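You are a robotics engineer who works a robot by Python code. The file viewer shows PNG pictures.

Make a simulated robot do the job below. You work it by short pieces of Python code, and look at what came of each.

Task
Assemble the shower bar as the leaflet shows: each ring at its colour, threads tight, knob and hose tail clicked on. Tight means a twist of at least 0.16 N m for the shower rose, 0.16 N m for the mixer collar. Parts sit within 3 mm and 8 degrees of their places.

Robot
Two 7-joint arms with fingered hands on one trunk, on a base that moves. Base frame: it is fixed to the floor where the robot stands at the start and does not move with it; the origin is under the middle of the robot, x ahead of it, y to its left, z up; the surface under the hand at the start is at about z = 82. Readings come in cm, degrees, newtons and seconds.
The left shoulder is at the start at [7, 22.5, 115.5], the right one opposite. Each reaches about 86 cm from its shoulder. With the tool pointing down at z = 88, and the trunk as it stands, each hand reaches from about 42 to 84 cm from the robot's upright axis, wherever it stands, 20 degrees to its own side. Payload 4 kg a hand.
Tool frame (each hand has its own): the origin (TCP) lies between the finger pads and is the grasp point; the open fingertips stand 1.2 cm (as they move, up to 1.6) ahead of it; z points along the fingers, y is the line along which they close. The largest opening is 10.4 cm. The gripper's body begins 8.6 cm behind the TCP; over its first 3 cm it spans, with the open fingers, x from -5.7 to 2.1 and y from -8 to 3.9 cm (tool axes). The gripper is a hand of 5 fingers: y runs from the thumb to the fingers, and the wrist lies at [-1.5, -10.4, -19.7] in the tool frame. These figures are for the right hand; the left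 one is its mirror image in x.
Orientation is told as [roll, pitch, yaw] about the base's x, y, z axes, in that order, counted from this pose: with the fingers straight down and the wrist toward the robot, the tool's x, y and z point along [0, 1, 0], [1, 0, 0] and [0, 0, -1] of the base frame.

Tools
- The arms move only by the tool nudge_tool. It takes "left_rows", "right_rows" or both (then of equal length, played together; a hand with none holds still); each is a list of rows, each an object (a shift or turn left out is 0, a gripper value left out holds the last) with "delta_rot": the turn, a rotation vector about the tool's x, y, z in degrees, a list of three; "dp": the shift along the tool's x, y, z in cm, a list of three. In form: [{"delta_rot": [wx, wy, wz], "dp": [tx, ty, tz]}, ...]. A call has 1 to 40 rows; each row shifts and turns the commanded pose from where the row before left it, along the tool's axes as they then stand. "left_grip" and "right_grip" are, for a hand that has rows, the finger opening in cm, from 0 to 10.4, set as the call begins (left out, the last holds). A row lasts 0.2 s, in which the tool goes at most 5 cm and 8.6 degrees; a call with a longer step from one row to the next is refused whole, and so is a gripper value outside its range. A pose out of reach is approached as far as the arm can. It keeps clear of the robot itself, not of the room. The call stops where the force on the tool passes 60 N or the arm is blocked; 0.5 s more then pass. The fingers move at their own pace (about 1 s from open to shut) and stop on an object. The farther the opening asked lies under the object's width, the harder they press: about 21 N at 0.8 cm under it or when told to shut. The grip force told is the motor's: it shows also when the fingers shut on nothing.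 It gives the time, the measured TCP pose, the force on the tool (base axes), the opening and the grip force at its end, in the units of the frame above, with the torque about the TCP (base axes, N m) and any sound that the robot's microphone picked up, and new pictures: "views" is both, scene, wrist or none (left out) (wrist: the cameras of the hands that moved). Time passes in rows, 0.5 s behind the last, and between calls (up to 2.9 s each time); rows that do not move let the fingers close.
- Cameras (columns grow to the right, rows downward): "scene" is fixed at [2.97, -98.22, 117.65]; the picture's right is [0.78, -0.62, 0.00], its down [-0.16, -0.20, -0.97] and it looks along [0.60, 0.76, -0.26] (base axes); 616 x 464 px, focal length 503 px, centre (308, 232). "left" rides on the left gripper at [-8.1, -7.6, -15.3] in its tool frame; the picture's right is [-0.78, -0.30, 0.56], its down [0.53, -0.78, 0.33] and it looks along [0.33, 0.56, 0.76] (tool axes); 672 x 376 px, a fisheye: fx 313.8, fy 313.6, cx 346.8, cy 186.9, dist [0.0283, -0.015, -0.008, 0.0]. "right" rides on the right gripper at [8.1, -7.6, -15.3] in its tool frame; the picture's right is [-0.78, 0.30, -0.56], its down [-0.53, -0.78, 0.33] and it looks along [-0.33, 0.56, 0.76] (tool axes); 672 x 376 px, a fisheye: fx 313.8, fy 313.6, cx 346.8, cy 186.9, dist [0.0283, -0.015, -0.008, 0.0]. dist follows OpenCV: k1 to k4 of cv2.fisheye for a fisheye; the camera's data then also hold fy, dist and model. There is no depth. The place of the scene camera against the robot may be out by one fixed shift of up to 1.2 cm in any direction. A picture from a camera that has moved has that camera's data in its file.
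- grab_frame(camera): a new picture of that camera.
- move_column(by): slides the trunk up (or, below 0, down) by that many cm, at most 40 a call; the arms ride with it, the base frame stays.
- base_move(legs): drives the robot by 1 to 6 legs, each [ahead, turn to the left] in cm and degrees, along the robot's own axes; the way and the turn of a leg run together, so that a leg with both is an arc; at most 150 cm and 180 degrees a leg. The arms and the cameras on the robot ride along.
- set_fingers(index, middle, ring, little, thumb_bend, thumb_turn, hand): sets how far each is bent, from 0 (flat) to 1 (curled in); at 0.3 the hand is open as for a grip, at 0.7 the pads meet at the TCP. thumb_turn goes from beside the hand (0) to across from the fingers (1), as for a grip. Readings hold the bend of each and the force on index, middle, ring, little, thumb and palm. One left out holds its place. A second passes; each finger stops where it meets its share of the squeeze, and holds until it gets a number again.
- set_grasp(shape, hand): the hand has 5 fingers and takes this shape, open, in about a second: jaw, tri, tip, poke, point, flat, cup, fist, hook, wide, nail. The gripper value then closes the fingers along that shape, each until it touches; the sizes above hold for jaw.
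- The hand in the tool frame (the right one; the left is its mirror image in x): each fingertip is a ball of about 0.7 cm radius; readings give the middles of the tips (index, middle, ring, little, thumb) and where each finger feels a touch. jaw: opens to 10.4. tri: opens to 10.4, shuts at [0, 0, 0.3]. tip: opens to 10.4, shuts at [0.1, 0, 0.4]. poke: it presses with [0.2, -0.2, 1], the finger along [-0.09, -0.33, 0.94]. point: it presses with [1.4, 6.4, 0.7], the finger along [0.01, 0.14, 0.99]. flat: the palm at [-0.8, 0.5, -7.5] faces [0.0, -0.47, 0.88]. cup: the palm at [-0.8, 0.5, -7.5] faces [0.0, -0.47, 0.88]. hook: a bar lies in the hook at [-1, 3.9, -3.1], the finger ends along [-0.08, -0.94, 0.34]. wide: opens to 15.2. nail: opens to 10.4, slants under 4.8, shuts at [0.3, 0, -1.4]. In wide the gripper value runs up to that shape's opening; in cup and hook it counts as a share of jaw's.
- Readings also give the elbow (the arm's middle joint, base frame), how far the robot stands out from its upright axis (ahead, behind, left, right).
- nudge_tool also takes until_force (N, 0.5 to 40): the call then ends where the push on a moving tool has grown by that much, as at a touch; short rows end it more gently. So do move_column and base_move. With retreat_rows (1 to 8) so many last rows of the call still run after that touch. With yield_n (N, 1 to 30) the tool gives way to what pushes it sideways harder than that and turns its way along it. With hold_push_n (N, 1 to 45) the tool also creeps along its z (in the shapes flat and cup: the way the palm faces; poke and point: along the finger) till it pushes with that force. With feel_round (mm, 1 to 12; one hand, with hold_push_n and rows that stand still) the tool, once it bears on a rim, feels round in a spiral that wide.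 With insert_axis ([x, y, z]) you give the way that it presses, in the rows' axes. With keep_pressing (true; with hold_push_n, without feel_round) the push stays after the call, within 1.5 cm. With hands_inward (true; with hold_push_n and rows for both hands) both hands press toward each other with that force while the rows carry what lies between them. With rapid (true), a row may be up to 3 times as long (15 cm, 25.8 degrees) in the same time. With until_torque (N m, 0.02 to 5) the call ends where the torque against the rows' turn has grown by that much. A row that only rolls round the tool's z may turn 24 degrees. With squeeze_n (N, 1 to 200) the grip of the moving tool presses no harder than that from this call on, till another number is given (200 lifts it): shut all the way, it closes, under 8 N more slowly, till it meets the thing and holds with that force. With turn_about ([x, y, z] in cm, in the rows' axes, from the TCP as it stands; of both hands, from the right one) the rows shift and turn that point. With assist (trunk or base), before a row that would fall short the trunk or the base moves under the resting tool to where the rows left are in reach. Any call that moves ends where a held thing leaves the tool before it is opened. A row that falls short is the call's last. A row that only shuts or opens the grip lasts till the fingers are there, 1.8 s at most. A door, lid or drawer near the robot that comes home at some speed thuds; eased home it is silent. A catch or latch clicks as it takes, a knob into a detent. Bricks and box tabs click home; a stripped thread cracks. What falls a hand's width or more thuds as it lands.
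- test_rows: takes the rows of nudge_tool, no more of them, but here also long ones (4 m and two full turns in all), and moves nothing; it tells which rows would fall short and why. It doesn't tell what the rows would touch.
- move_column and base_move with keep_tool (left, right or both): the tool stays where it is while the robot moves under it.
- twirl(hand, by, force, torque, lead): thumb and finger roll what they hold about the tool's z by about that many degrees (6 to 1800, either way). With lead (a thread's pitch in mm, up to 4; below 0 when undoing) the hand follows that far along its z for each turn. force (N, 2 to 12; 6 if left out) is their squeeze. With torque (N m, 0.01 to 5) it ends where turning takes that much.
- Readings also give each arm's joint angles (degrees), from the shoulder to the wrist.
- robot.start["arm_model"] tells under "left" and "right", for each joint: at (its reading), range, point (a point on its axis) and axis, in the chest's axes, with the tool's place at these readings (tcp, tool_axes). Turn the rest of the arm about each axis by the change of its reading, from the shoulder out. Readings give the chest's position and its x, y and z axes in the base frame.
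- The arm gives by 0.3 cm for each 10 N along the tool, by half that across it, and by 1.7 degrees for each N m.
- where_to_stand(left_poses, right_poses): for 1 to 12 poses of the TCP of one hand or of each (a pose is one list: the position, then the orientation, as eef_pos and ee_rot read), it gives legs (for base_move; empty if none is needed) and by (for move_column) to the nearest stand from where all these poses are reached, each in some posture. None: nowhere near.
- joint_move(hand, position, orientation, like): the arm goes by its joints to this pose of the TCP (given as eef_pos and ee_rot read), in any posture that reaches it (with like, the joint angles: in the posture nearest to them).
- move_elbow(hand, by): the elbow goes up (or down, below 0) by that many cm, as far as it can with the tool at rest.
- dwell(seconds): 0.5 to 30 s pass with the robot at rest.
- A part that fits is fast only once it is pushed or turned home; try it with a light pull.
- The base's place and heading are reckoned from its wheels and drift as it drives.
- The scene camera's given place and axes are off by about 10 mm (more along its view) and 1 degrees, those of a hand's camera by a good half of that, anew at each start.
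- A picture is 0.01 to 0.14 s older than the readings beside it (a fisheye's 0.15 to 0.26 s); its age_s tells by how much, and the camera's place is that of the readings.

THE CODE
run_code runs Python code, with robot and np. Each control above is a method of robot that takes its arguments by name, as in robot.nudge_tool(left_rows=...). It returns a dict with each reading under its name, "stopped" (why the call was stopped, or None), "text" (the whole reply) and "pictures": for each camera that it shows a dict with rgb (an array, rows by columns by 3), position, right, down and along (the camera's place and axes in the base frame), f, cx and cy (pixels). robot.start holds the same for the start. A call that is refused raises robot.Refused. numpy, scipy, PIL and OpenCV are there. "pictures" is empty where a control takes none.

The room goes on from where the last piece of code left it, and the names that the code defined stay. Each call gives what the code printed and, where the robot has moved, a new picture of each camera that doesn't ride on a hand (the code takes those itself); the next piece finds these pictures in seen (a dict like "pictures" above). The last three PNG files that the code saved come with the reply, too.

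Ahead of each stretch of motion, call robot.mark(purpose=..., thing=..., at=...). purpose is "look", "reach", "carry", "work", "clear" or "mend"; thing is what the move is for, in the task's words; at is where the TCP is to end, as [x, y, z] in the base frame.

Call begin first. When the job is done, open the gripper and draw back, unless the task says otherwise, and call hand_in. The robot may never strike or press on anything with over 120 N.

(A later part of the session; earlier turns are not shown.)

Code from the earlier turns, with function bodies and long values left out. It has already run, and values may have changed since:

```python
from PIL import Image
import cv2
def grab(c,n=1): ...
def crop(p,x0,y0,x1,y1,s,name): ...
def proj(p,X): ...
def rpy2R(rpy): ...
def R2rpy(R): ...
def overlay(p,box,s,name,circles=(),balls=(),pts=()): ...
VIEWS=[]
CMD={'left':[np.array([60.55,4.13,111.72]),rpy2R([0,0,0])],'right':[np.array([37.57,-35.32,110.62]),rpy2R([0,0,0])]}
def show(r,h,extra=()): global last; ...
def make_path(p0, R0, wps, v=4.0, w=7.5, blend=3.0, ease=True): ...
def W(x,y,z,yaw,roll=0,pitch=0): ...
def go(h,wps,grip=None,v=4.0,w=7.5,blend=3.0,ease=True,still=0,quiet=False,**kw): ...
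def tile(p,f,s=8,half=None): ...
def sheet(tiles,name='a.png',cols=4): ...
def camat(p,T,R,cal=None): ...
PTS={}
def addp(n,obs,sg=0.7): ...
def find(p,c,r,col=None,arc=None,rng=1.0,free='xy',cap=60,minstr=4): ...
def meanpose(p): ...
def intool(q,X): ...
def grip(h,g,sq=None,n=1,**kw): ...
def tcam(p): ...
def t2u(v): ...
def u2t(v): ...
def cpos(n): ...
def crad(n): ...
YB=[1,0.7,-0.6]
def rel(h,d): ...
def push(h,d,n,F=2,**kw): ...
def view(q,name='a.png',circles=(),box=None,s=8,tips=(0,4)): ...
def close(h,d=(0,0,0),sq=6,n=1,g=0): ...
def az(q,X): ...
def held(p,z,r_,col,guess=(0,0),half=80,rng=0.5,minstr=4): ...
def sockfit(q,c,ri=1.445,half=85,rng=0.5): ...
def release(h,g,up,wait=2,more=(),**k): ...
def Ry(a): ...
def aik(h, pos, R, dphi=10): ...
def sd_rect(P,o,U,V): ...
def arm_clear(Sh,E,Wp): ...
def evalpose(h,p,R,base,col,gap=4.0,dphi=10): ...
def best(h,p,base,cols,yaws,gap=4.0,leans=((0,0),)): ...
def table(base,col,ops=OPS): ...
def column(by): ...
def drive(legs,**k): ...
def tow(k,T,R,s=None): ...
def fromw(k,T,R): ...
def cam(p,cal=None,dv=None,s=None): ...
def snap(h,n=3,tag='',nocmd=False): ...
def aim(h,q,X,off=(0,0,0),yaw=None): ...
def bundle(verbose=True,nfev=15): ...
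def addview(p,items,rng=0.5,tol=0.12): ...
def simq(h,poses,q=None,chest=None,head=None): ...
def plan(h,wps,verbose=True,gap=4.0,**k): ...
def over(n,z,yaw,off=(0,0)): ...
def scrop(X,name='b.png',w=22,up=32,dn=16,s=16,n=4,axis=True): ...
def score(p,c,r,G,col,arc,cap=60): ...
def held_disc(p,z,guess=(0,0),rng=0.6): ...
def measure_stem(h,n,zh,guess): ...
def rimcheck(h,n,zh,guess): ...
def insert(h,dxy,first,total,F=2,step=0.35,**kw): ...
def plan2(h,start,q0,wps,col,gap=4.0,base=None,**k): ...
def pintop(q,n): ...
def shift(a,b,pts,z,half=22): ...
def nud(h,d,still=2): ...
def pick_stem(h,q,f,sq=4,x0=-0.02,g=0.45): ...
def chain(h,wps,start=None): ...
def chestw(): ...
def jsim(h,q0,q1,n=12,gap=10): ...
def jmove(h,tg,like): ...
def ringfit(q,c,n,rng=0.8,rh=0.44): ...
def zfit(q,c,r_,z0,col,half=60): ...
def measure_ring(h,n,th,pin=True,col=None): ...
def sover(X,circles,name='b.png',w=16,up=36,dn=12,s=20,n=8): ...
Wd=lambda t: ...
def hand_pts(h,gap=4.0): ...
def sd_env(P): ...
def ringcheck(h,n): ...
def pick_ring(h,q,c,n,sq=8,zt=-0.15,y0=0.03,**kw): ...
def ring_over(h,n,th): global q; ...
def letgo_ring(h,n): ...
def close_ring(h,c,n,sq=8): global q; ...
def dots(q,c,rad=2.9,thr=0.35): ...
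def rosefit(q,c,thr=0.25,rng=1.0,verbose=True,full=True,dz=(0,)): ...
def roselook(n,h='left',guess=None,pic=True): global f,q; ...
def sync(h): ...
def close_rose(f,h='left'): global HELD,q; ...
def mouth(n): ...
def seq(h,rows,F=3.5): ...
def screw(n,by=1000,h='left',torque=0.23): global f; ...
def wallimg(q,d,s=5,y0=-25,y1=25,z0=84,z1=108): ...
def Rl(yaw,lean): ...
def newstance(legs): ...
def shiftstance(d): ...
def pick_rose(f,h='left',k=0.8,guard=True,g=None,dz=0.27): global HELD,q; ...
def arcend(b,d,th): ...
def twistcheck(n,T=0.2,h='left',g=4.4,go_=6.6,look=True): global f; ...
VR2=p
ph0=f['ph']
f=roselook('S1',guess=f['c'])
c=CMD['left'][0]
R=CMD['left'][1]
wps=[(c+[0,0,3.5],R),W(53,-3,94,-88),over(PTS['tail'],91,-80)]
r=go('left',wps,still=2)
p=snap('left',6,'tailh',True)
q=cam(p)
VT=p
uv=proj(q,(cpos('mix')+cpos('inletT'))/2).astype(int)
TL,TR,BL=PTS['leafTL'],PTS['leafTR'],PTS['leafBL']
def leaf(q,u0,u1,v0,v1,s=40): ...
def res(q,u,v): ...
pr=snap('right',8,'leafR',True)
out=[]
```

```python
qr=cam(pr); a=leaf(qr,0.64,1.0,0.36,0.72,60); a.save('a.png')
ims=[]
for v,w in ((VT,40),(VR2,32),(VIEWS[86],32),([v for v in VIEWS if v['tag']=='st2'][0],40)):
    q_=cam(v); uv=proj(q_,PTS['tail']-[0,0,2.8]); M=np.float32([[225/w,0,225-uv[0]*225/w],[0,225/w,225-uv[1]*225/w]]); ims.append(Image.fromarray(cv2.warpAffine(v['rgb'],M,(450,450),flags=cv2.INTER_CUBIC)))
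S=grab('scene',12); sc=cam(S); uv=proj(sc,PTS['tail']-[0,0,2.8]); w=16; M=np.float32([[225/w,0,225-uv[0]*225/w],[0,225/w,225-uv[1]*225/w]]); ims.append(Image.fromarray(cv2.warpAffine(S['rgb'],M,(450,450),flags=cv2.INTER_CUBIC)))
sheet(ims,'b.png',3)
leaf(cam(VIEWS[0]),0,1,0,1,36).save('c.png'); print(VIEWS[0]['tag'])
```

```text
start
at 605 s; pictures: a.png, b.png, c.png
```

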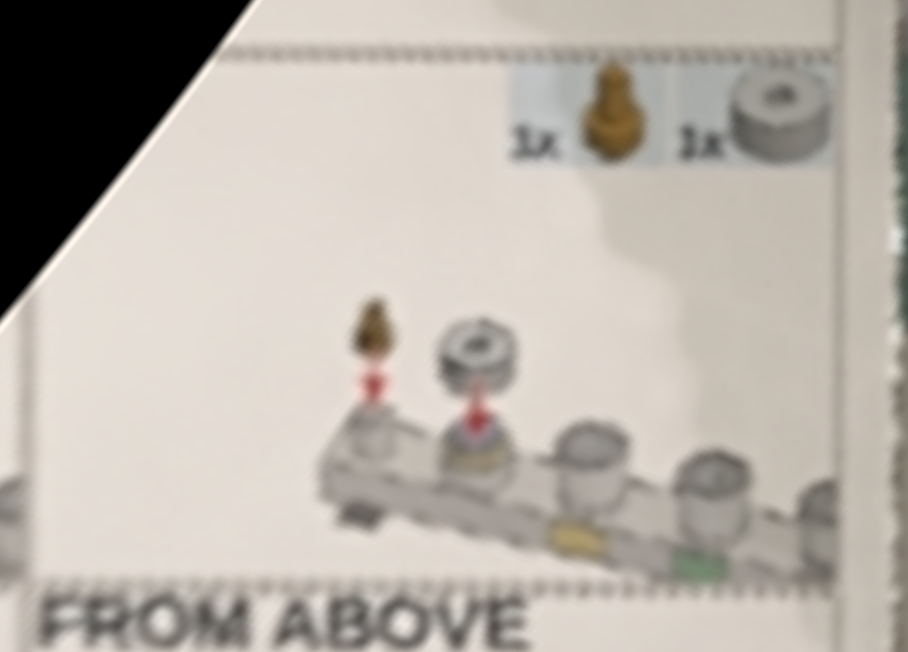

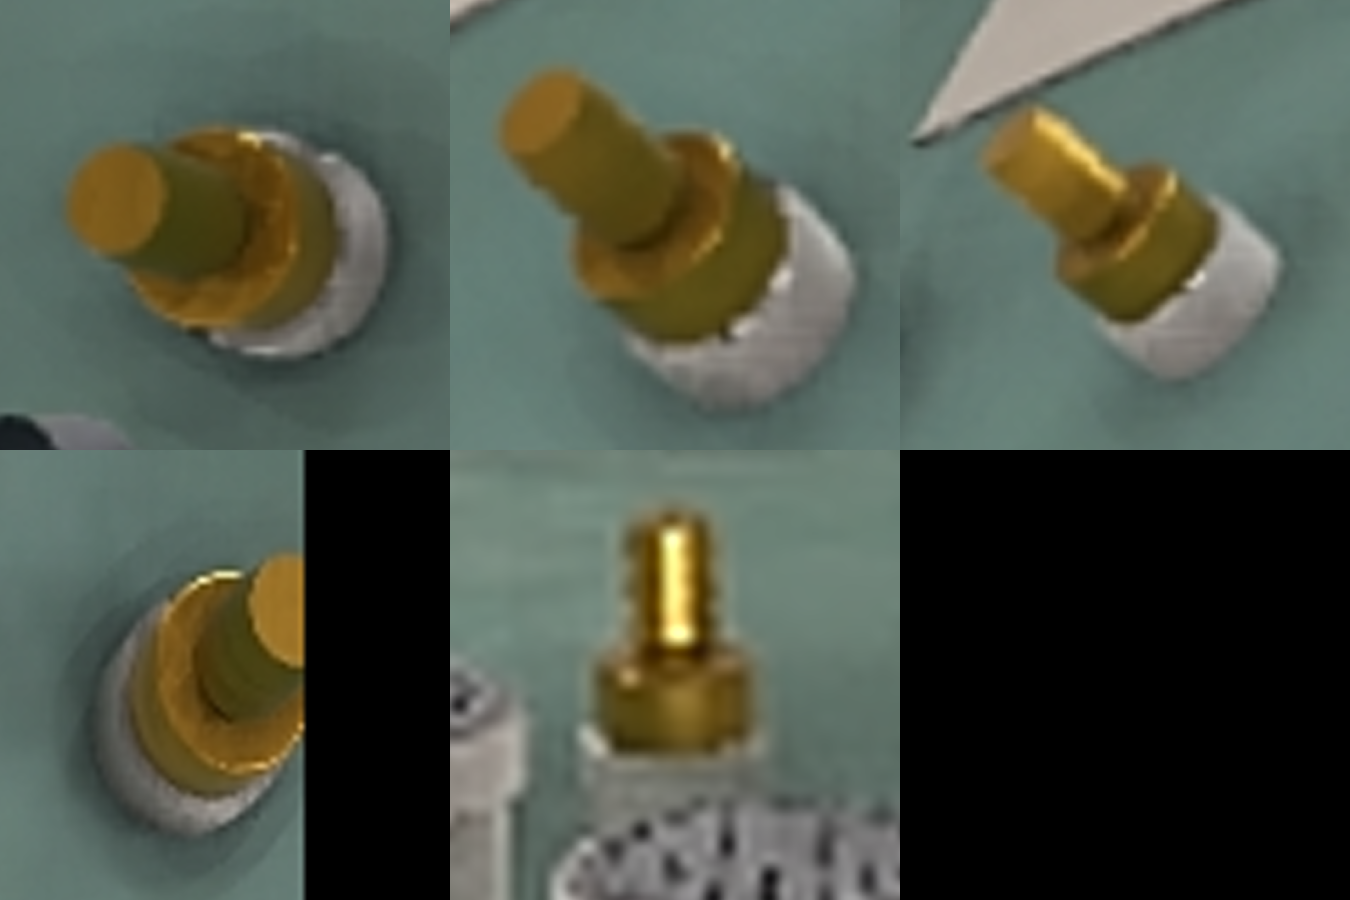

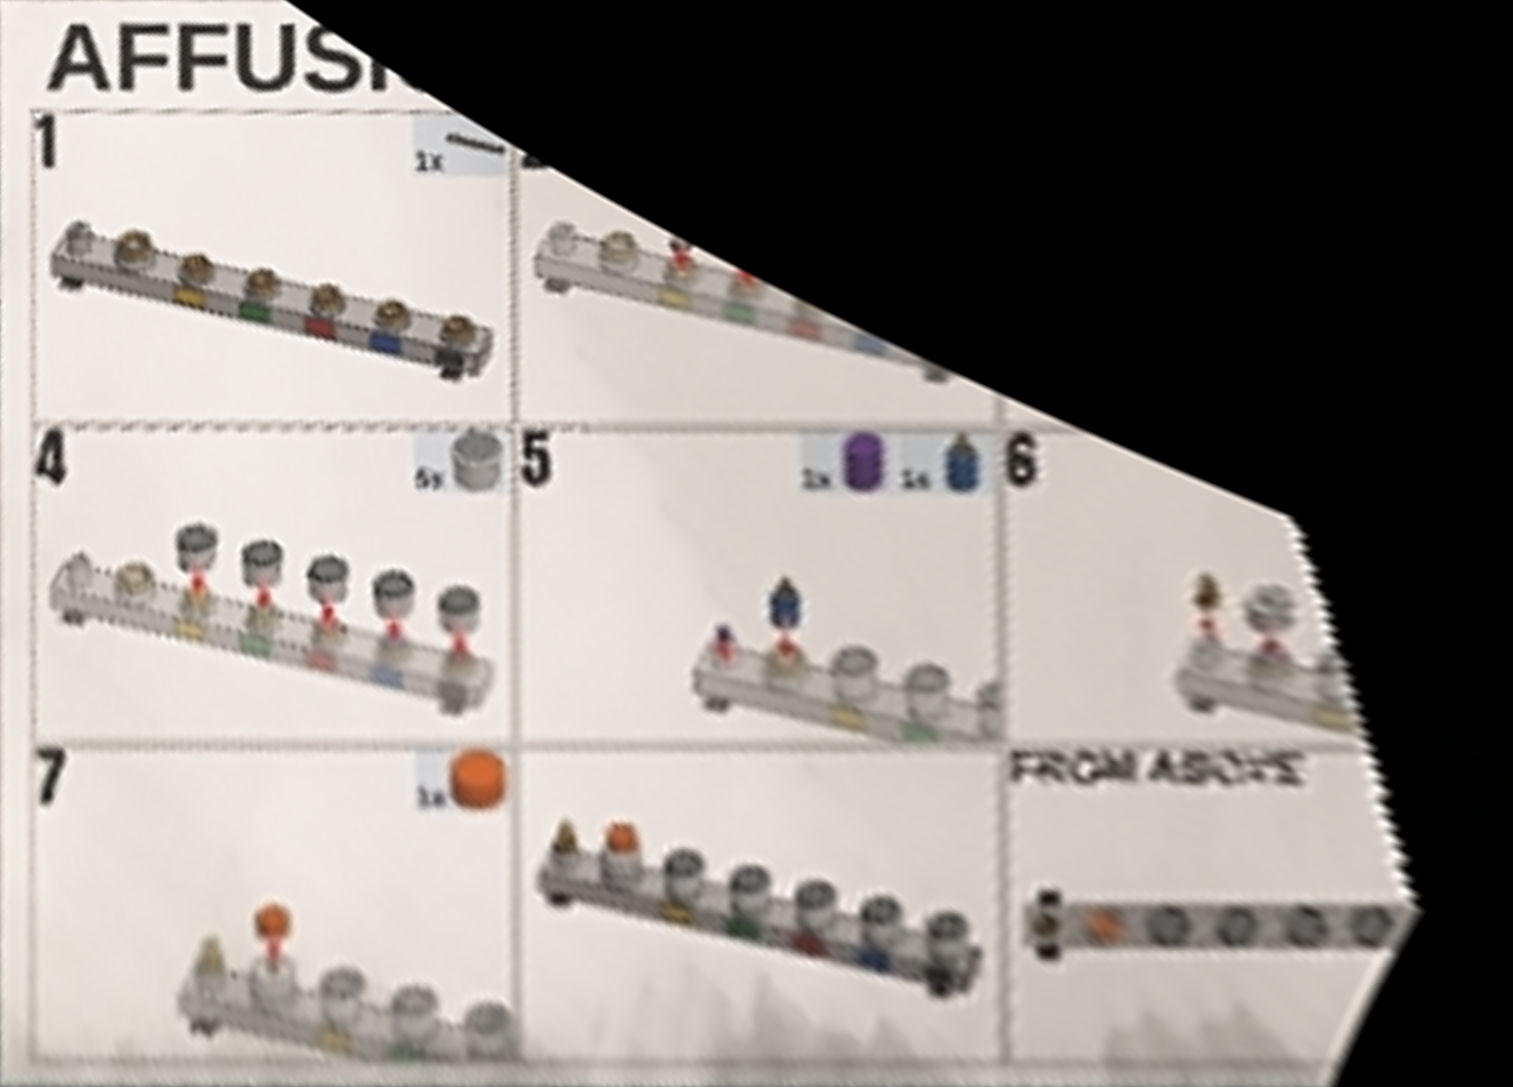

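```python
sync('right'); CMD['right'][1]=rpy2R([0,0,R2rpy(CMD['right'][1])[2]])
robot.mark(purpose='reach',thing='mixer cartridge',at=[77.3,-53,86])
wps=[over('cart',93,40),over('cart',90.7,40)]
plan('right',wps+[over('cart',86,40)],gap=5.2)
r=go('right',wps,grip=5.2,v=3,still=2)
p=snap('right',6,'carth',True); q=cam(p); c=cpos('cart')
fb=find(q,c,1.73,None,rng=0.6,minstr=1.5); ft=find(q,PTS['spindle'],0.55,YB,rng=0.6,free='r'); print(fb['c'],fb['n'],intool(q,fb['c']),ft['c'],ft['r'],ft['n'],intool(q,ft['c']))
view(q,'a.png',circles=[(fb['c'],1.73),(fb['c']-[0,0,4.09],1.73),(ft['c'],ft['r'])],box=(250,190,390,310),s=8,tips=()); view(q,'b.png',box=(250,190,390,310),s=8,tips=())
```

```text
sync [ 65.53 -57.03  97.11] [ 0.1  0.1 47.1]
rows 7 err 0.00 arm clear 11.6@6 hand 2.6@2 pt9 margin j4 41 end q [ 60.  55. -69.  77.  85. -46. -17.] elbow [ 42. -73. 111.] | every row is in reach
t 607.1 stopped: None | eef_pos=[77.3, -52.61, 90.47] ee_rot=[0.1, 0.1, 40.0] ft_force=[0.1, -0.2, -0.1] torque=[0.01, -0.01, 0.0] finger_gap=5.02 grasp_force=0.0 finger forces=[0.1, 0.0, 0.0, 0.0, 0.1, 0.0] elbow=[42.07, -73.5, 112.2] joint angles=[63.7, 56.1, -68.3, 79.6, 85.2, -50.9, -15.1]
   > right joints allow a turn about the tool's z of: [170.0, -70.0]
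[ 77.01 -52.83  86.04] 22 [ 0.21 -0.32  4.51] [ 77.35 -52.92  88.79] 0.4526728131486563 57 [-0.08 -0.13  1.76]
at 607 s; pictures: scene, a.png, b.png
```

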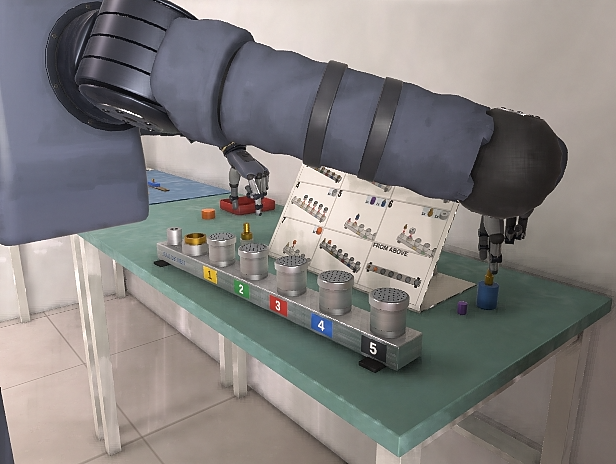

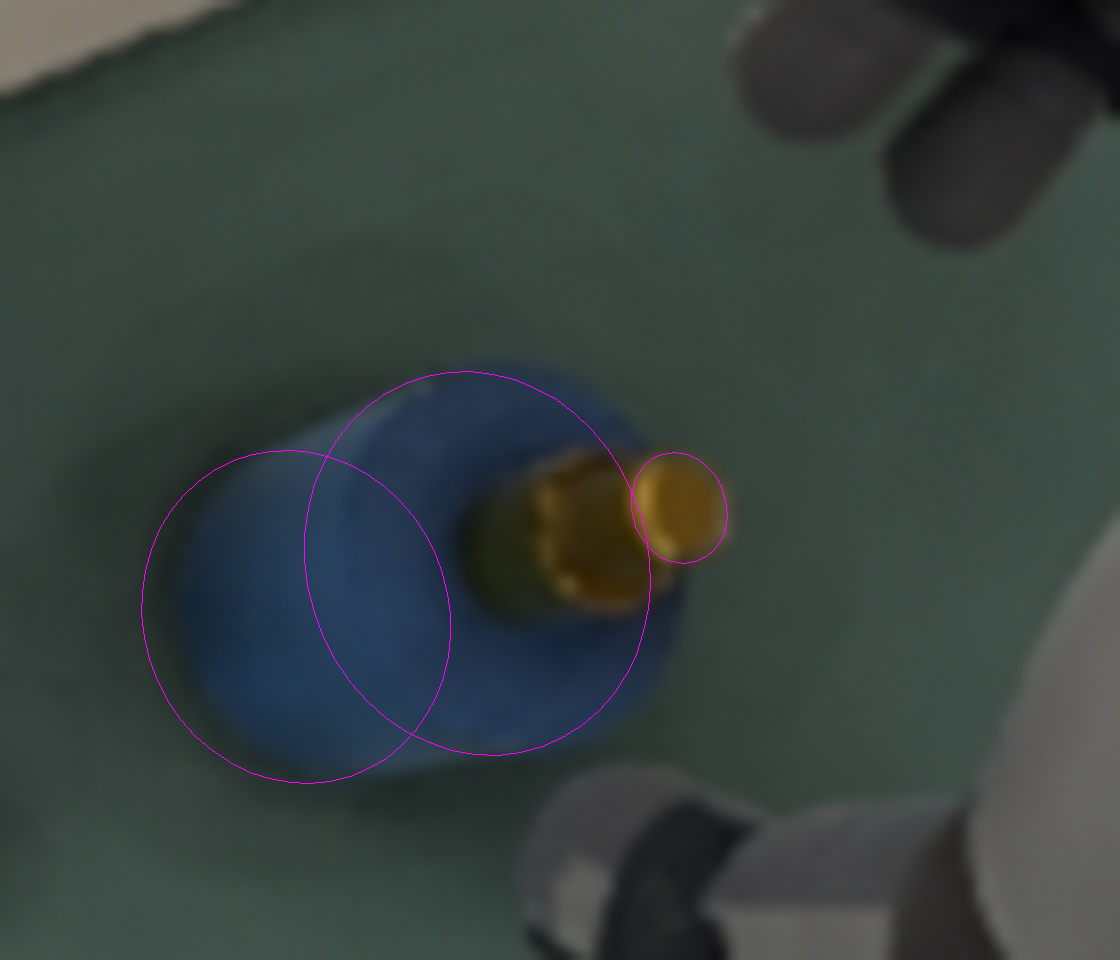

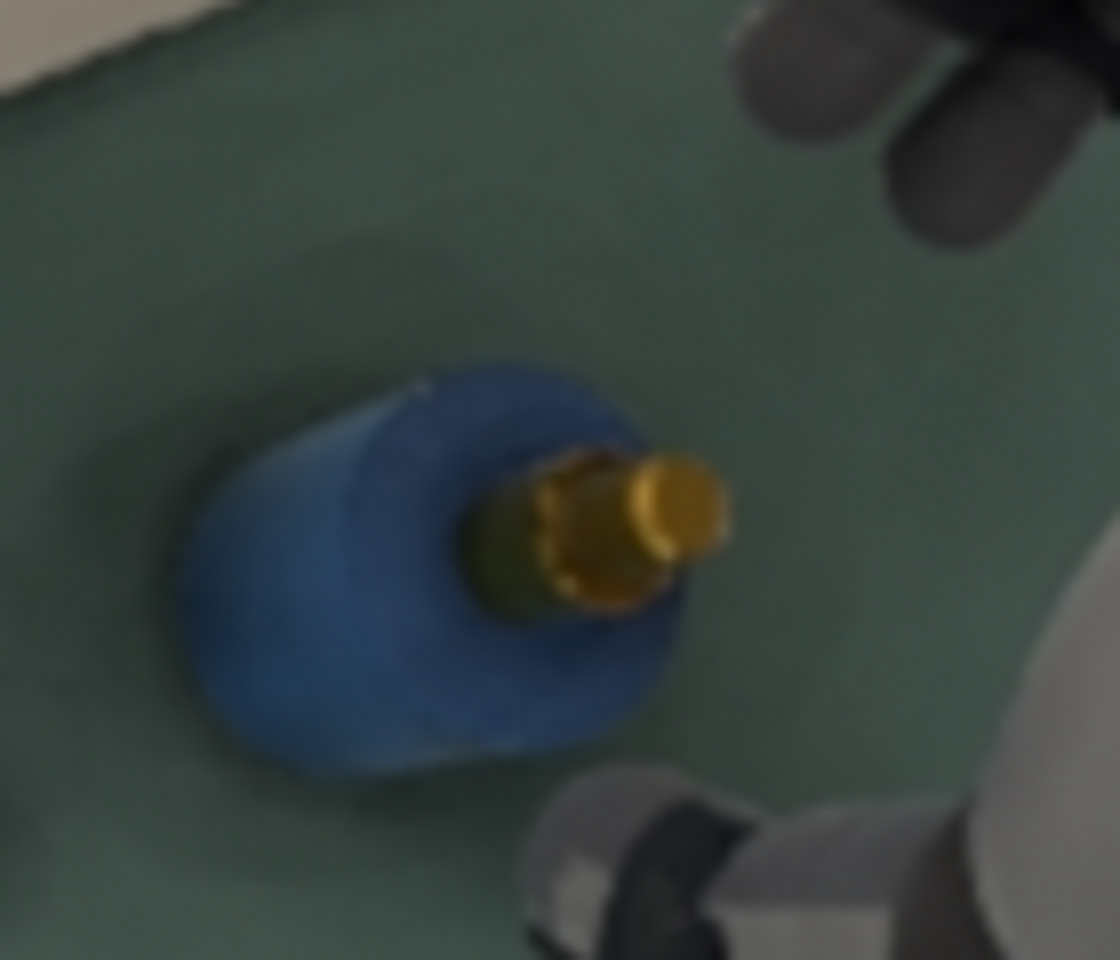

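```python
BG=[-0.2,-0.8,1]
def cartfit(q,c,rng=0.5):
    a=az(q,c); ft=find(q,c,1.73,BG,arc=(a+80,a+150,a+210,a+280),rng=rng,minstr=1.5); fb=find(q,np.array(c)-[0,0,4.09],1.73,BG,arc=(a-75,a+75),rng=rng,minstr=1.5)
    fs=find(q,np.array(c)+[0,0,2.75],0.46,YB,rng=rng,minstr=1.5)
    print('top',intool(q,ft['c']).round(2),ft['n'],'bottom',intool(q,fb['c']).round(2),fb['n'],'spindle',intool(q,fs['c']).round(2),fs['n']); return ft,fb,fs
ft,fb,fs=cartfit(q,cpos('cart')); t=intool(q,(ft['c']*2+fb['c']*[1,1,0]+[0,0,ft['c'][2]])/3)
tg=rel('right',[t[0]*0.8,t[1]*0.8,t[2]+0.15])
r=go('right',[(tg[0]+[0,0,2.5],tg[1]),tg],v=1.2,blend=1,still=2)
p=snap('right',6,'cartpre',True); q=cam(p); ft,fb,fs=cartfit(q,ft['c'])
view(q,'a.png',circles=[(ft['c'],1.73),(fb['c'],1.73),(fs['c'],0.46)],box=(250,180,400,310),s=6,tips=(0,1,4))
sover(cpos('cart'),[(cpos('cart'),1.73)],up=24,dn=26,w=24,s=10)
```

```text
top [-0.14 -0.07  4.51] 22 bottom [-0.13 -0.05  8.6 ] 25 spindle [-0.08 -0.13  1.76] 57
t 608.5 stopped: None | eef_pos=[77.25, -52.82, 86.03] ee_rot=[0.1, 0.1, 40.0] ft_force=[-0.2, -0.5, -0.4] torque=[-0.01, 0.01, -0.04] finger_gap=5.02 grasp_force=0.0 finger forces=[0.0, 0.0, 0.0, 0.0, 0.0, 0.1] elbow=[42.19, -72.9, 110.63] joint angles=[59.3, 54.3, -68.4, 76.1, 85.1, -46.3, -18.2]
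   > right joints allow a turn about the tool's z of: [170.0, -60.0]
top [0.08 0.01 0.02] 21 bottom [0.06 0.05 4.11] 25 spindle [ 0.12 -0.04 -2.73] 56
at 609 s; pictures: scene, a.png, b.png
```

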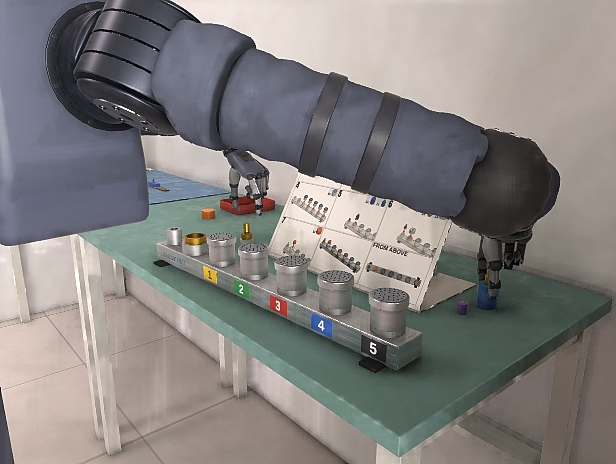

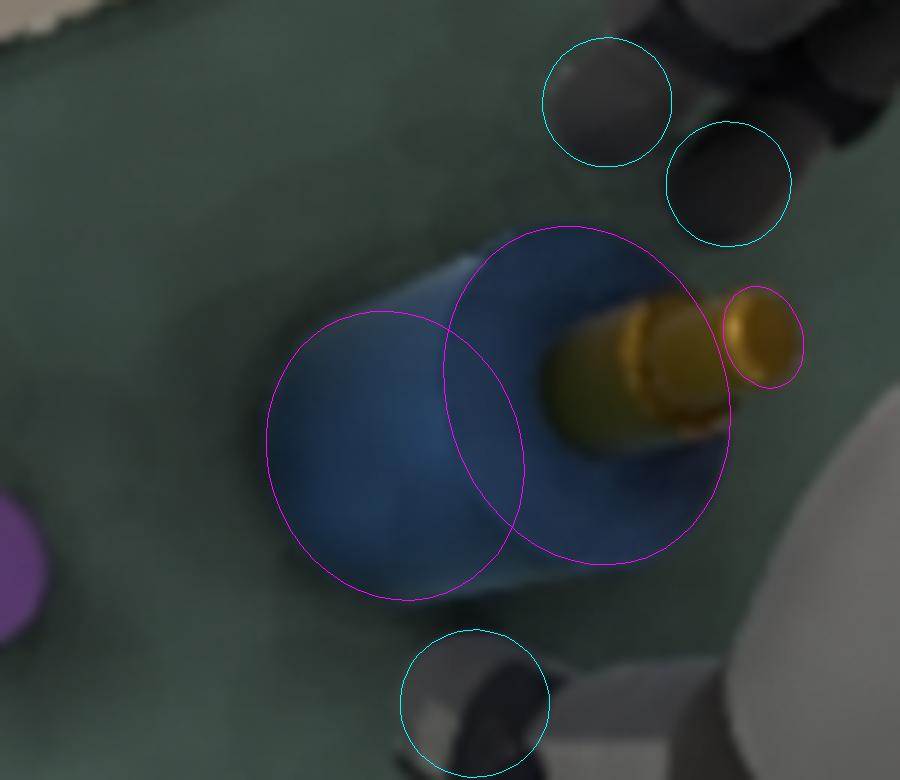

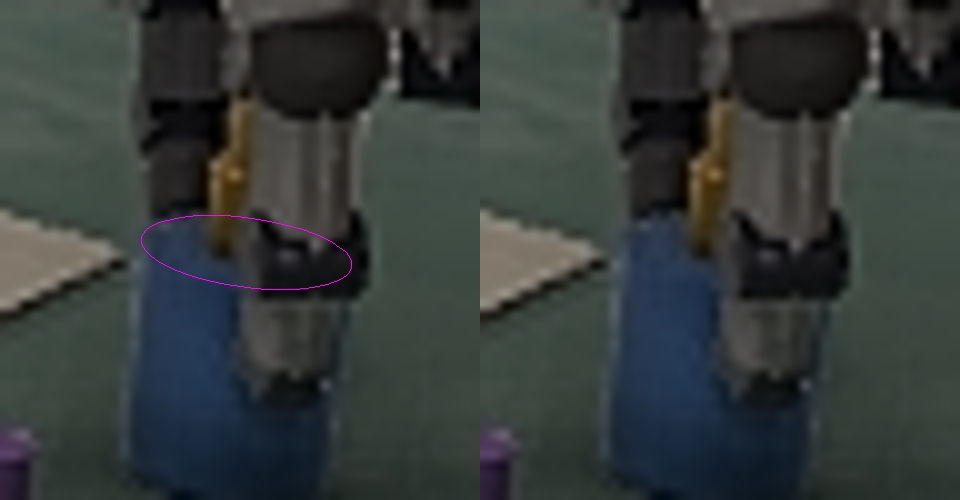

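```python
r=robot.nudge_tool(right_rows=[{'dp':[0,0,0.27]}]+[{'dp':[0,0,0]}]*6,right_grip=2.2,squeeze_n=9); show(r,'right',['fingertips','touch']); CMD['right'][0][2]-=0.27
p=snap('right',6,'cartgrip',True); q=cam(p); ft,fb,fs=cartfit(q,ft['c']); HC=[intool(q,x['c']) for x in (ft,fb,fs)]
view(q,'a.png',circles=[(ft['c'],1.73),(fb['c'],1.73),(fs['c'],0.46)],box=(250,180,400,310),s=6,tips=(0,1,4))
ql=cam(VT); fm=find(ql,cpos('mix'),2.24,YB,rng=0.6); fmi=find(ql,fm['c'],1.82,[-1,-0.8,0],rng=0.3,free='r'); fi=find(ql,cpos('inletT'),0.85,[-1,-1,-1],rng=0.6,free='r'); print(fm['c'],fmi['c'],fmi['r'],fi['c'],fi['r'])
c=CMD['right'][0]
wps=[(c+[0,0,7],CMD['right'][1]),W(64,-56,98,50),W(55,-44,98,70),W(50,-20,98,85),over('mix',97,90,HC[1][:2]),over('mix',93.8,90,HC[1][:2])]
poses,rows=plan('right',wps,gap=3.5)
def armgap(poses,h='right'):
    o='left' if h=='right' else 'right'; so=simq(o,[CMD[o]])[0]; hp,hr=hand_pts(o,7); A=CMD[o][0]+hp@CMD[o][1].T; _,P,rad=arm_clear(so[4],so[2][None],so[3]); A=np.vstack([A,P[0]]); ra=np.r_[hr,rad]
    hp2,hr2=hand_pts(h,4); m=99
    for (p_,R_),s in zip(poses,simq(h,poses)):
        _,P,rad=arm_clear(s[4],s[2][None],s[3]); B=np.vstack([p_+hp2@R_.T,P[0]]); rb=np.r_[hr2,rad]
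        m=min(m,(np.linalg.norm(A[:,None]-B[None],axis=2)-ra[:,None]-rb[None]).min())
    return round(float(m),1)
print('gap to other arm',armgap(poses), armgap(make_path(*CMD['right'],wps[:-2]+[over('inletT',95,90),over('inletT',90,90)])))
```

```text
t 610.4 stopped: None | eef_pos=[77.27, -52.7, 85.81] ee_rot=[0.0, 0.1, 40.0] ft_force=[-0.1, -0.9, -0.1] torque=[0.0, -0.01, 0.01] finger_gap=3.02 grasp_force=7.9 finger forces=[3.0, 3.6, 0.1, 0.0, 6.3, 0.0] elbow=[42.13, -72.56, 110.47] joint angles=[59.0, 54.3, -68.5, 76.1, 85.0, -46.1, -18.2] fingertips=[[0.96, 2.18, 0.35], [-0.8, 2.09, 0.37], [-2.49, -0.69, -6.43], [-3.65, -0.73, -6.93], [-0.02, -2.15, 0.26]] touch=[[0.65, 1.81, 0.39], [-0.59, 1.58, 0.39], None, None, [-0.02, -1.66, 0.26]]
   > right joints allow a turn about the tool's z of: [170.0, -60.0]
top [ 0.01  0.16 -0.25] 20 bottom [-0.01  0.17  3.84] 25 spindle [ 0.04  0.12 -3.  ] 54
[45.59 -4.81 89.11] [45.58 -4.81 89.11] 1.8181821140214371 [44.63  3.68 88.93] 0.8520414960018287
rows 22 err 0.00 arm clear 12.3@0 hand 2.8@3 pt9 margin j4 16 end q [ 68.   3. -82. 101.  62. -64.  13.] elbow [ 51. -46. 109.] | every row is in reach
gap to other arm 11.6 5.9
at 610 s; pictures: scene, a.png
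```

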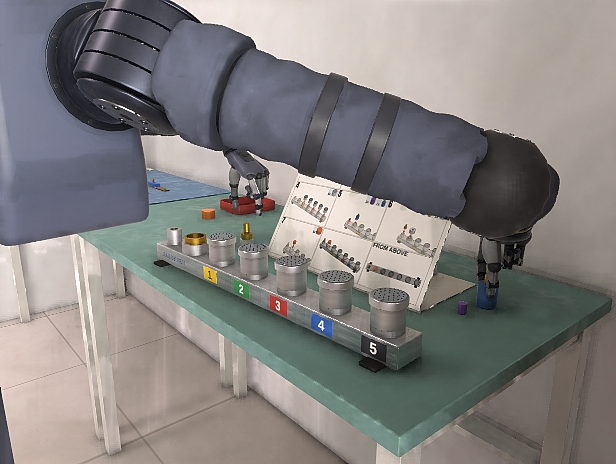

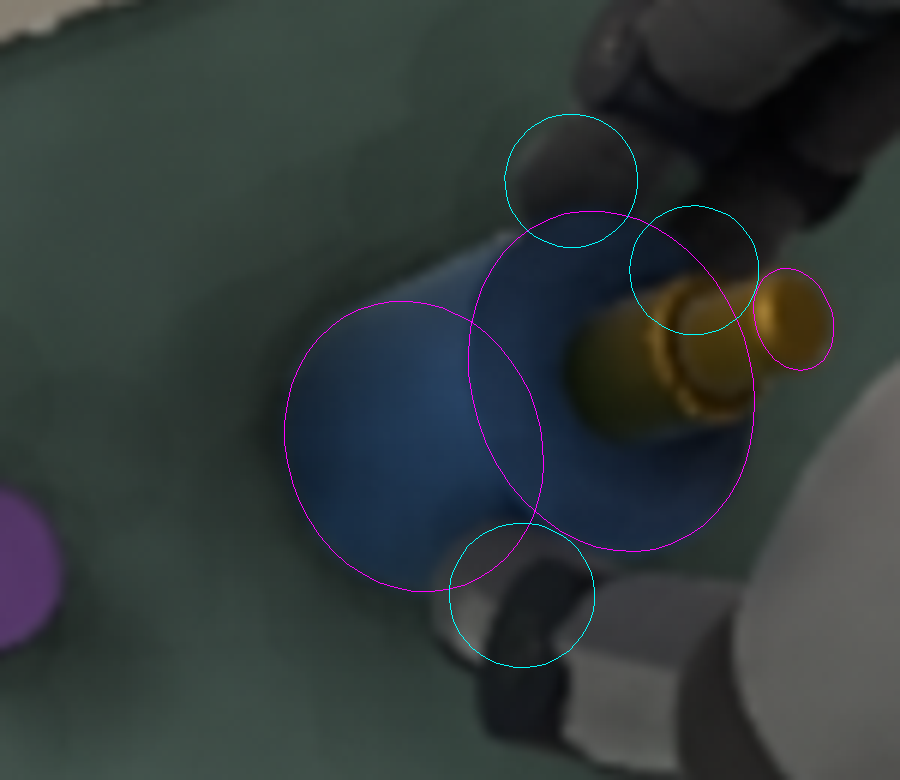

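```python
robot.mark(purpose='carry',thing='mixer cartridge',at=[45.5,-4.8,90.3])
c=CMD['right'][0]
wps=[(c+[0,-0.3,6.5],CMD['right'][1]),W(64,-57,97,50),W(55,-44,97.5,70),W(50,-20,97.5,85),over('mix',96.5,90,HC[1][:2]),over('mix',93.6,90,HC[1][:2])]
r=go('right',wps,still=3)
def cartover():
    global q,ql,ft,fb,fs,fm
    p=snap('right',6,'cartover',True); q=cam(p); a=az(q,cpos('mix'))
    c=Wd(HC[0]); a=az(q,c)
    ft=find(q,c,1.73,None,arc=(a+80,a+150,a+210,a+280),rng=0.3,minstr=1.5); fb=find(q,Wd(HC[1]),1.73,[-1,-0.6,0.8],arc=(a-65,a+65),rng=0.4,minstr=1.5); fs=find(q,Wd(HC[2]),0.46,YB,rng=0.4,minstr=1.5)
    print('R: top',intool(q,ft['c']).round(2),ft['n'],'bottom',intool(q,fb['c']).round(2),fb['n'],'spindle',intool(q,fs['c']).round(2),fs['n'],'map',intool(q,cpos('mix')).round(2))
    pl=snap('left',6,'cartoverL',True); ql=cam(pl); uv=proj(ql,cpos('mix')).astype(int)
    A=view(q,None,circles=[(ft['c'],1.73),(fb['c'],1.73),(fs['c'],0.46),(cpos('mix'),2.24),(cpos('mix'),1.82)],box=(250,195,380,305),s=6,tips=())
    B=overlay(ql,(uv[0]-65,0,uv[0]+65,110),6,None,circles=[(fb['c'],1.73),(cpos('mix'),2.24),(cpos('mix'),1.82)]); sheet([A,B],'a.png')
    sover(cpos('mix'),[(fb['c'],1.73),(cpos('mix'),2.24)],up=36,dn=14,w=20,s=13)
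cartover()
```

```text
t 615.5 stopped: None | eef_pos=[45.68, -4.8, 93.79] ee_rot=[-0.1, -0.2, 89.8] ft_force=[0.3, -0.6, -0.4] torque=[0.01, -0.02, 0.01] finger_gap=2.91 grasp_force=9.1 finger forces=[3.6, 3.8, 0.0, 0.0, 7.0, 0.0] elbow=[51.71, -45.68, 109.01] joint angles=[68.6, 3.6, -82.1, 101.2, 62.1, -63.6, 12.9]
   > right joints allow a turn about the tool's z of: [100.0, -90.0]
R: top [-0.04  0.16 -0.25] 21 bottom [0.34 0.16 3.84] 13 spindle [ 0.04  0.09 -3.  ] 35 map [0.19 0.31 4.7 ]
at 616 s; pictures: scene, a.png, b.png
```

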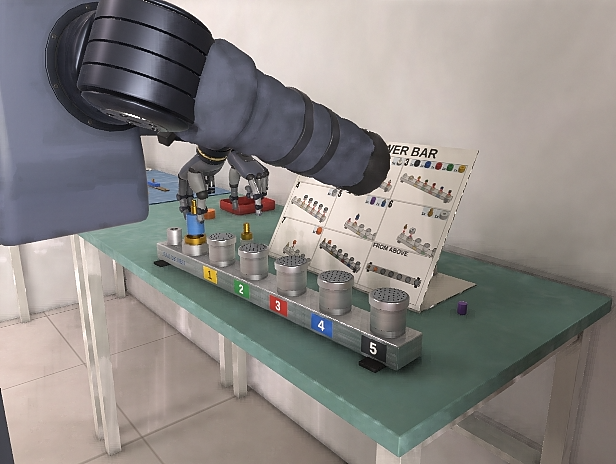

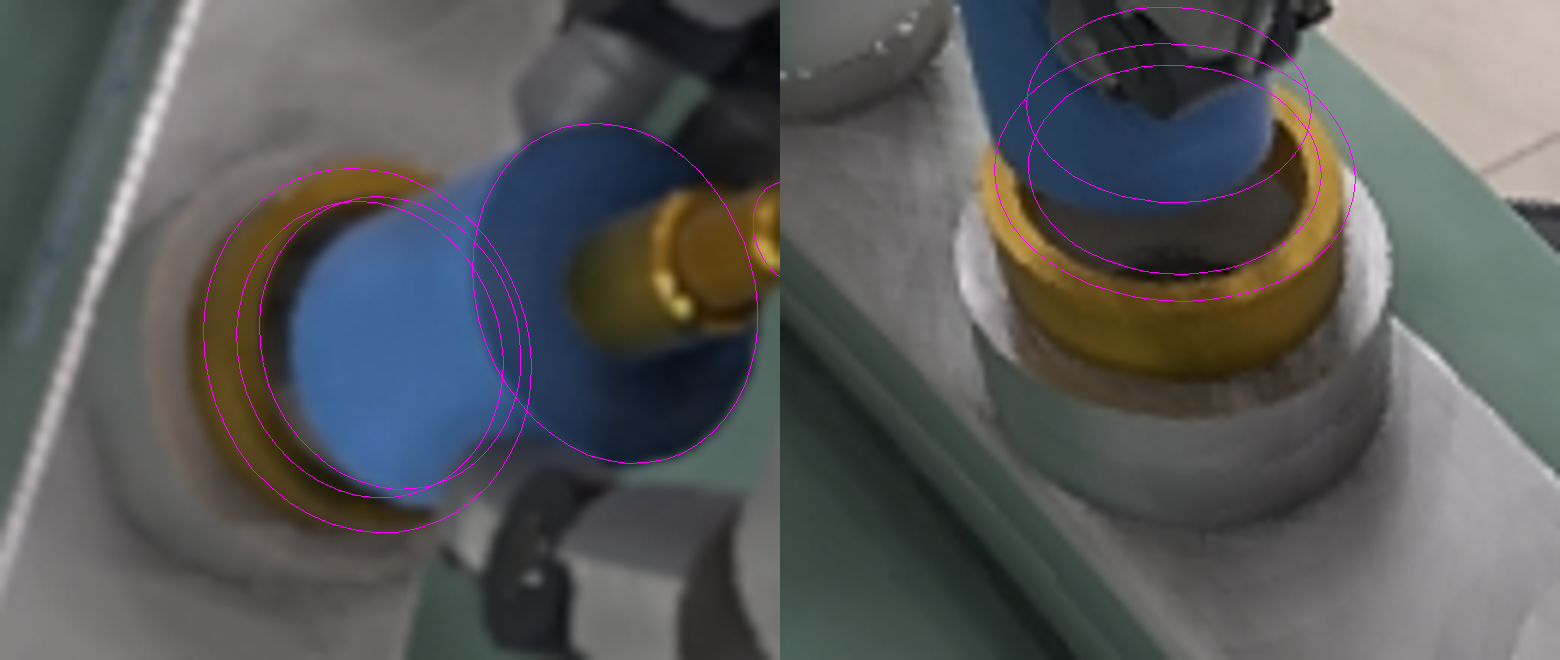

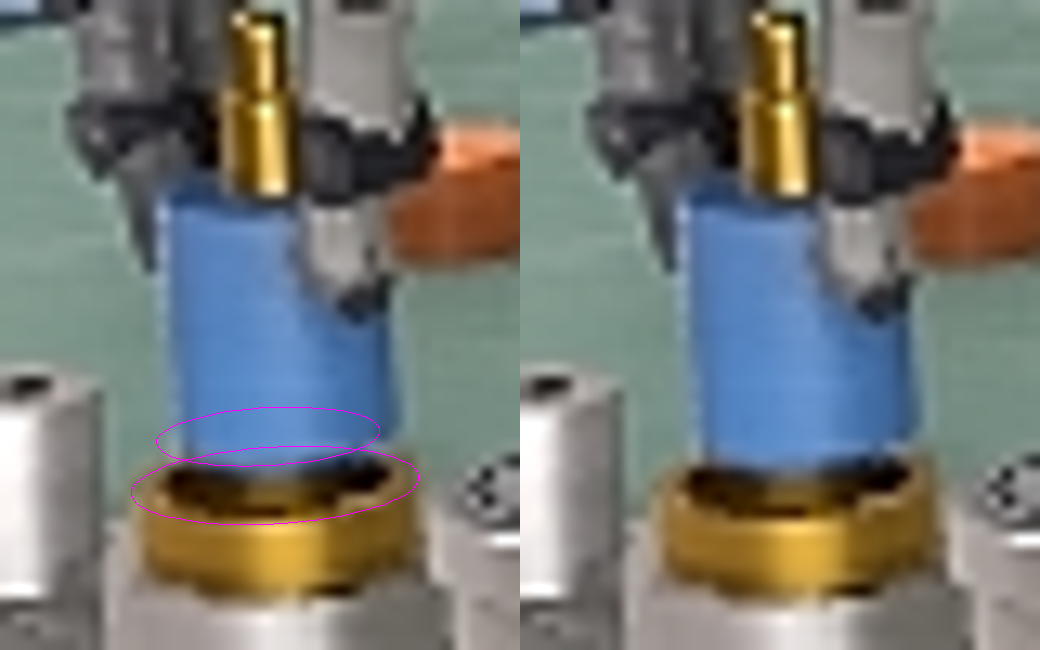

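```python
def cartrel(zb=None):
    zb=Wd(HC[1])[2] if zb is None else zb; out=[]; tl=[]
    for qq,arcb,arcs in ((q,(-70,70),(-60,100)),(ql,(-75,75),(-100,100))):
        a=az(qq,cpos('mix')); b=find(qq,[*Wd(HC[1])[:2],zb],1.73,[-0.5,0,1],arc=(a+arcb[0],a+arcb[1]),rng=0.45,minstr=2)
        s=find(qq,cpos('mix'),1.82,[-1,-0.7,0.5],arc=(a+arcs[0]*.7,a+arcs[1]*.7),rng=0.4,minstr=2)
        d=q['R'].T@(s['c']-b['c']); print(qq['hand'],'bottom',intool(q,b['c']).round(2),b['n'],'socket',intool(q,s['c']).round(2),s['n'],'move',d.round(2)); out.append(d); tl+=[tile(qq,b,half=42),tile(qq,s,half=42)]
    sheet(tl); return out
o=cartrel()
```

```text
right bottom [-0.09  0.15  3.84] 23 socket [-0.12  0.29  4.7 ] 9 move [-0.03  0.15  0.86]
left bottom [-0.13  0.09  3.84] 25 socket [-0.03  0.34  4.7 ] 23 move [0.1  0.26 0.86]
at 616 s; pictures: a.png
```

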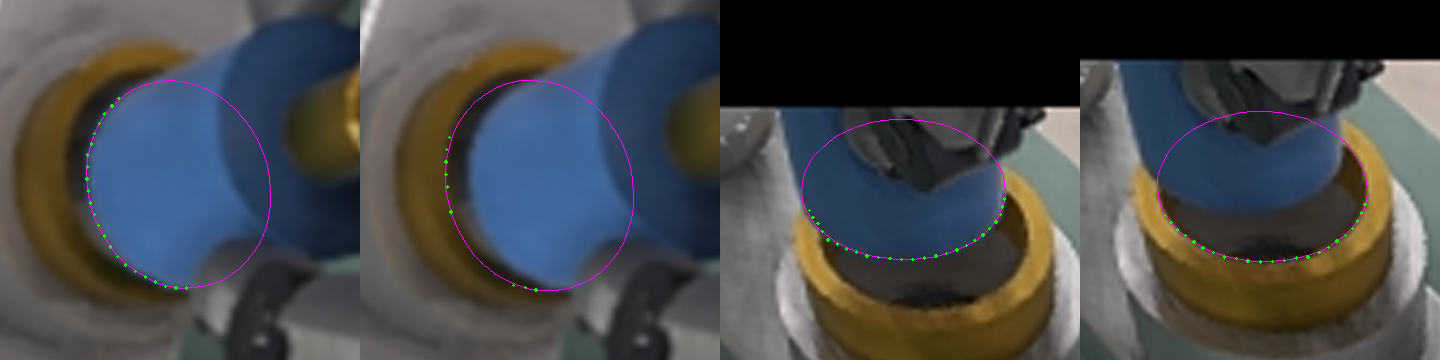

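```python
nud('right',[0.08,0.2,0.45],still=2)
def cartlook():
    global q,ql
    p=snap('right',5,'cartover',True); q=cam(p); pl=snap('left',5,'cartoverL',True); ql=cam(pl); o=cartrel()
    sover(cpos('mix'),[(cpos('mix'),2.24)],up=30,dn=12,w=20,s=13); return o
o=cartlook()
```

```text
nudged [0.08 0.2  0.45] None
right bottom [-0.08  0.15  3.84] 23 socket [-0.1   0.18  4.15] 12 move [-0.02  0.02  0.31]
left bottom [-0.2   0.01  3.84] 24 socket [-0.15 -0.09  4.15] 16 move [ 0.05 -0.1   0.31]
at 616 s; pictures: scene, a.png, b.png
```

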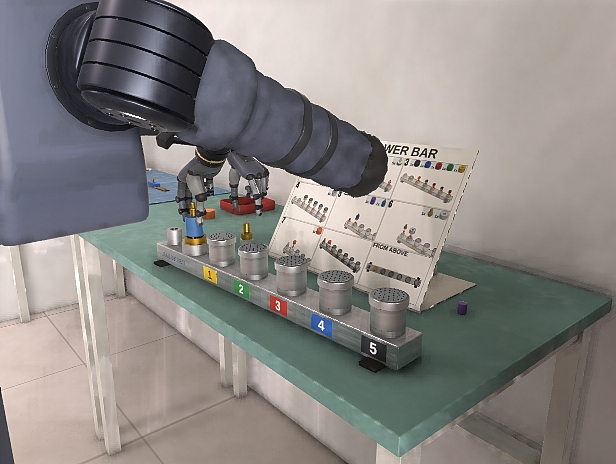

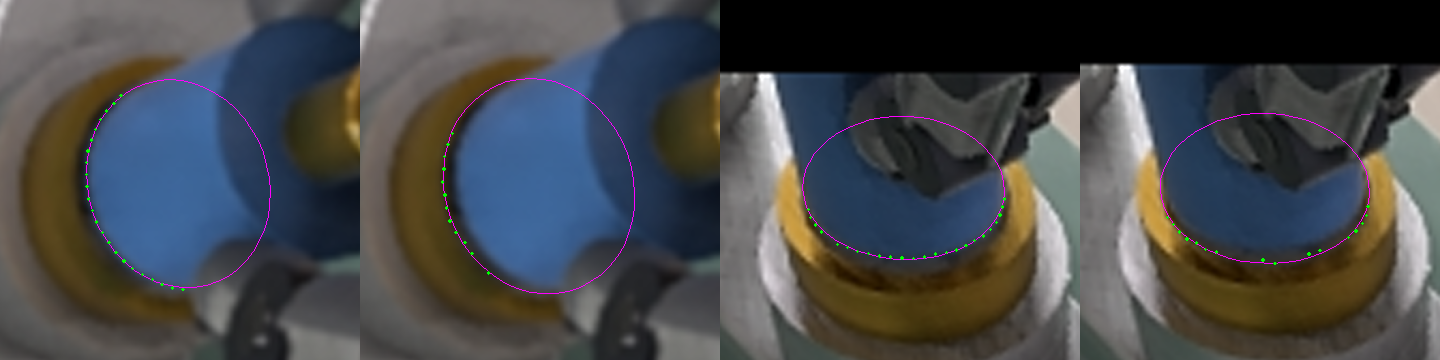

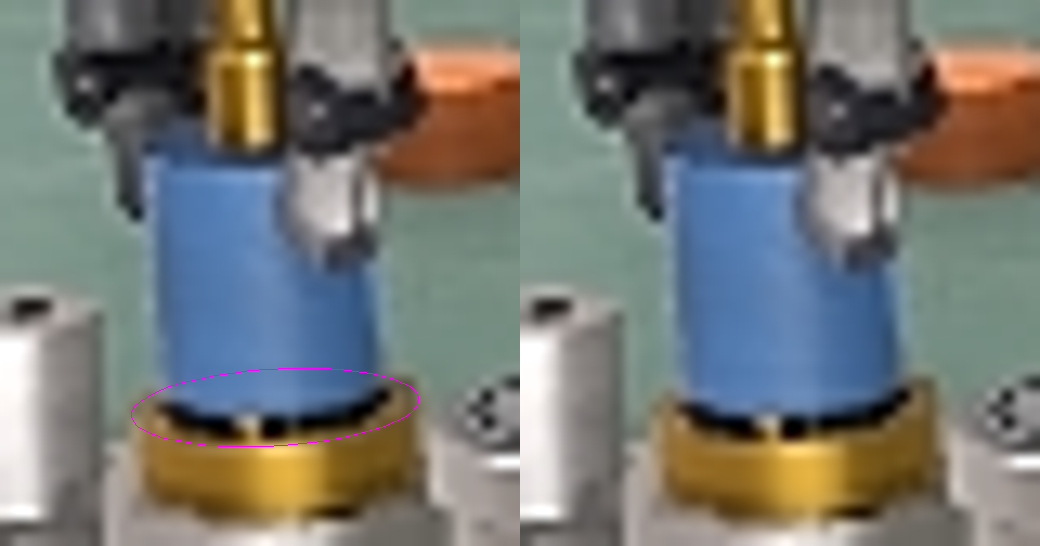

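```python
r=seq('right',[[-0.01,-0.04,0.15]]+[[0,0,0.2]]*3+[[0,0,0.35]]*6,F=3)
p=snap('right',4,'cartin',True); q=cam(p); view(q,'a.png',box=(250,180,400,310),s=5,tips=()); sover(cpos('mix'),[(cpos('mix'),2.24)],up=30,dn=12,w=20,s=13)
```

```text
t 619.1 stopped: stopped in row 10 (right hand): the force on the tool changed by as much as was asked; the commanded pose now lies on the row's line, as far along as the tool got | eef_pos=[45.41, -4.43, 90.47] ee_rot=[-0.1, -0.3, 89.9] ft_force=[0.8, -1.9, 0.4] torque=[0.01, 0.01, 0.02] finger_gap=3.0 grasp_force=8.4 finger forces=[3.8, 6.0, 0.1, 0.0, 7.4, 0.1] elbow=[50.71, -45.54, 106.8] joint angles=[65.5, 3.2, -84.5, 99.0, 59.0, -60.8, 11.8] touch=[[0.65, 1.69, 0.34], [-0.83, 1.73, 0.52], None, None, [-0.05, -1.6, 0.27]]
   > right joints allow a turn about the tool's z of: [80.0, -90.0]
at 619 s; pictures: scene, a.png, b.png
```

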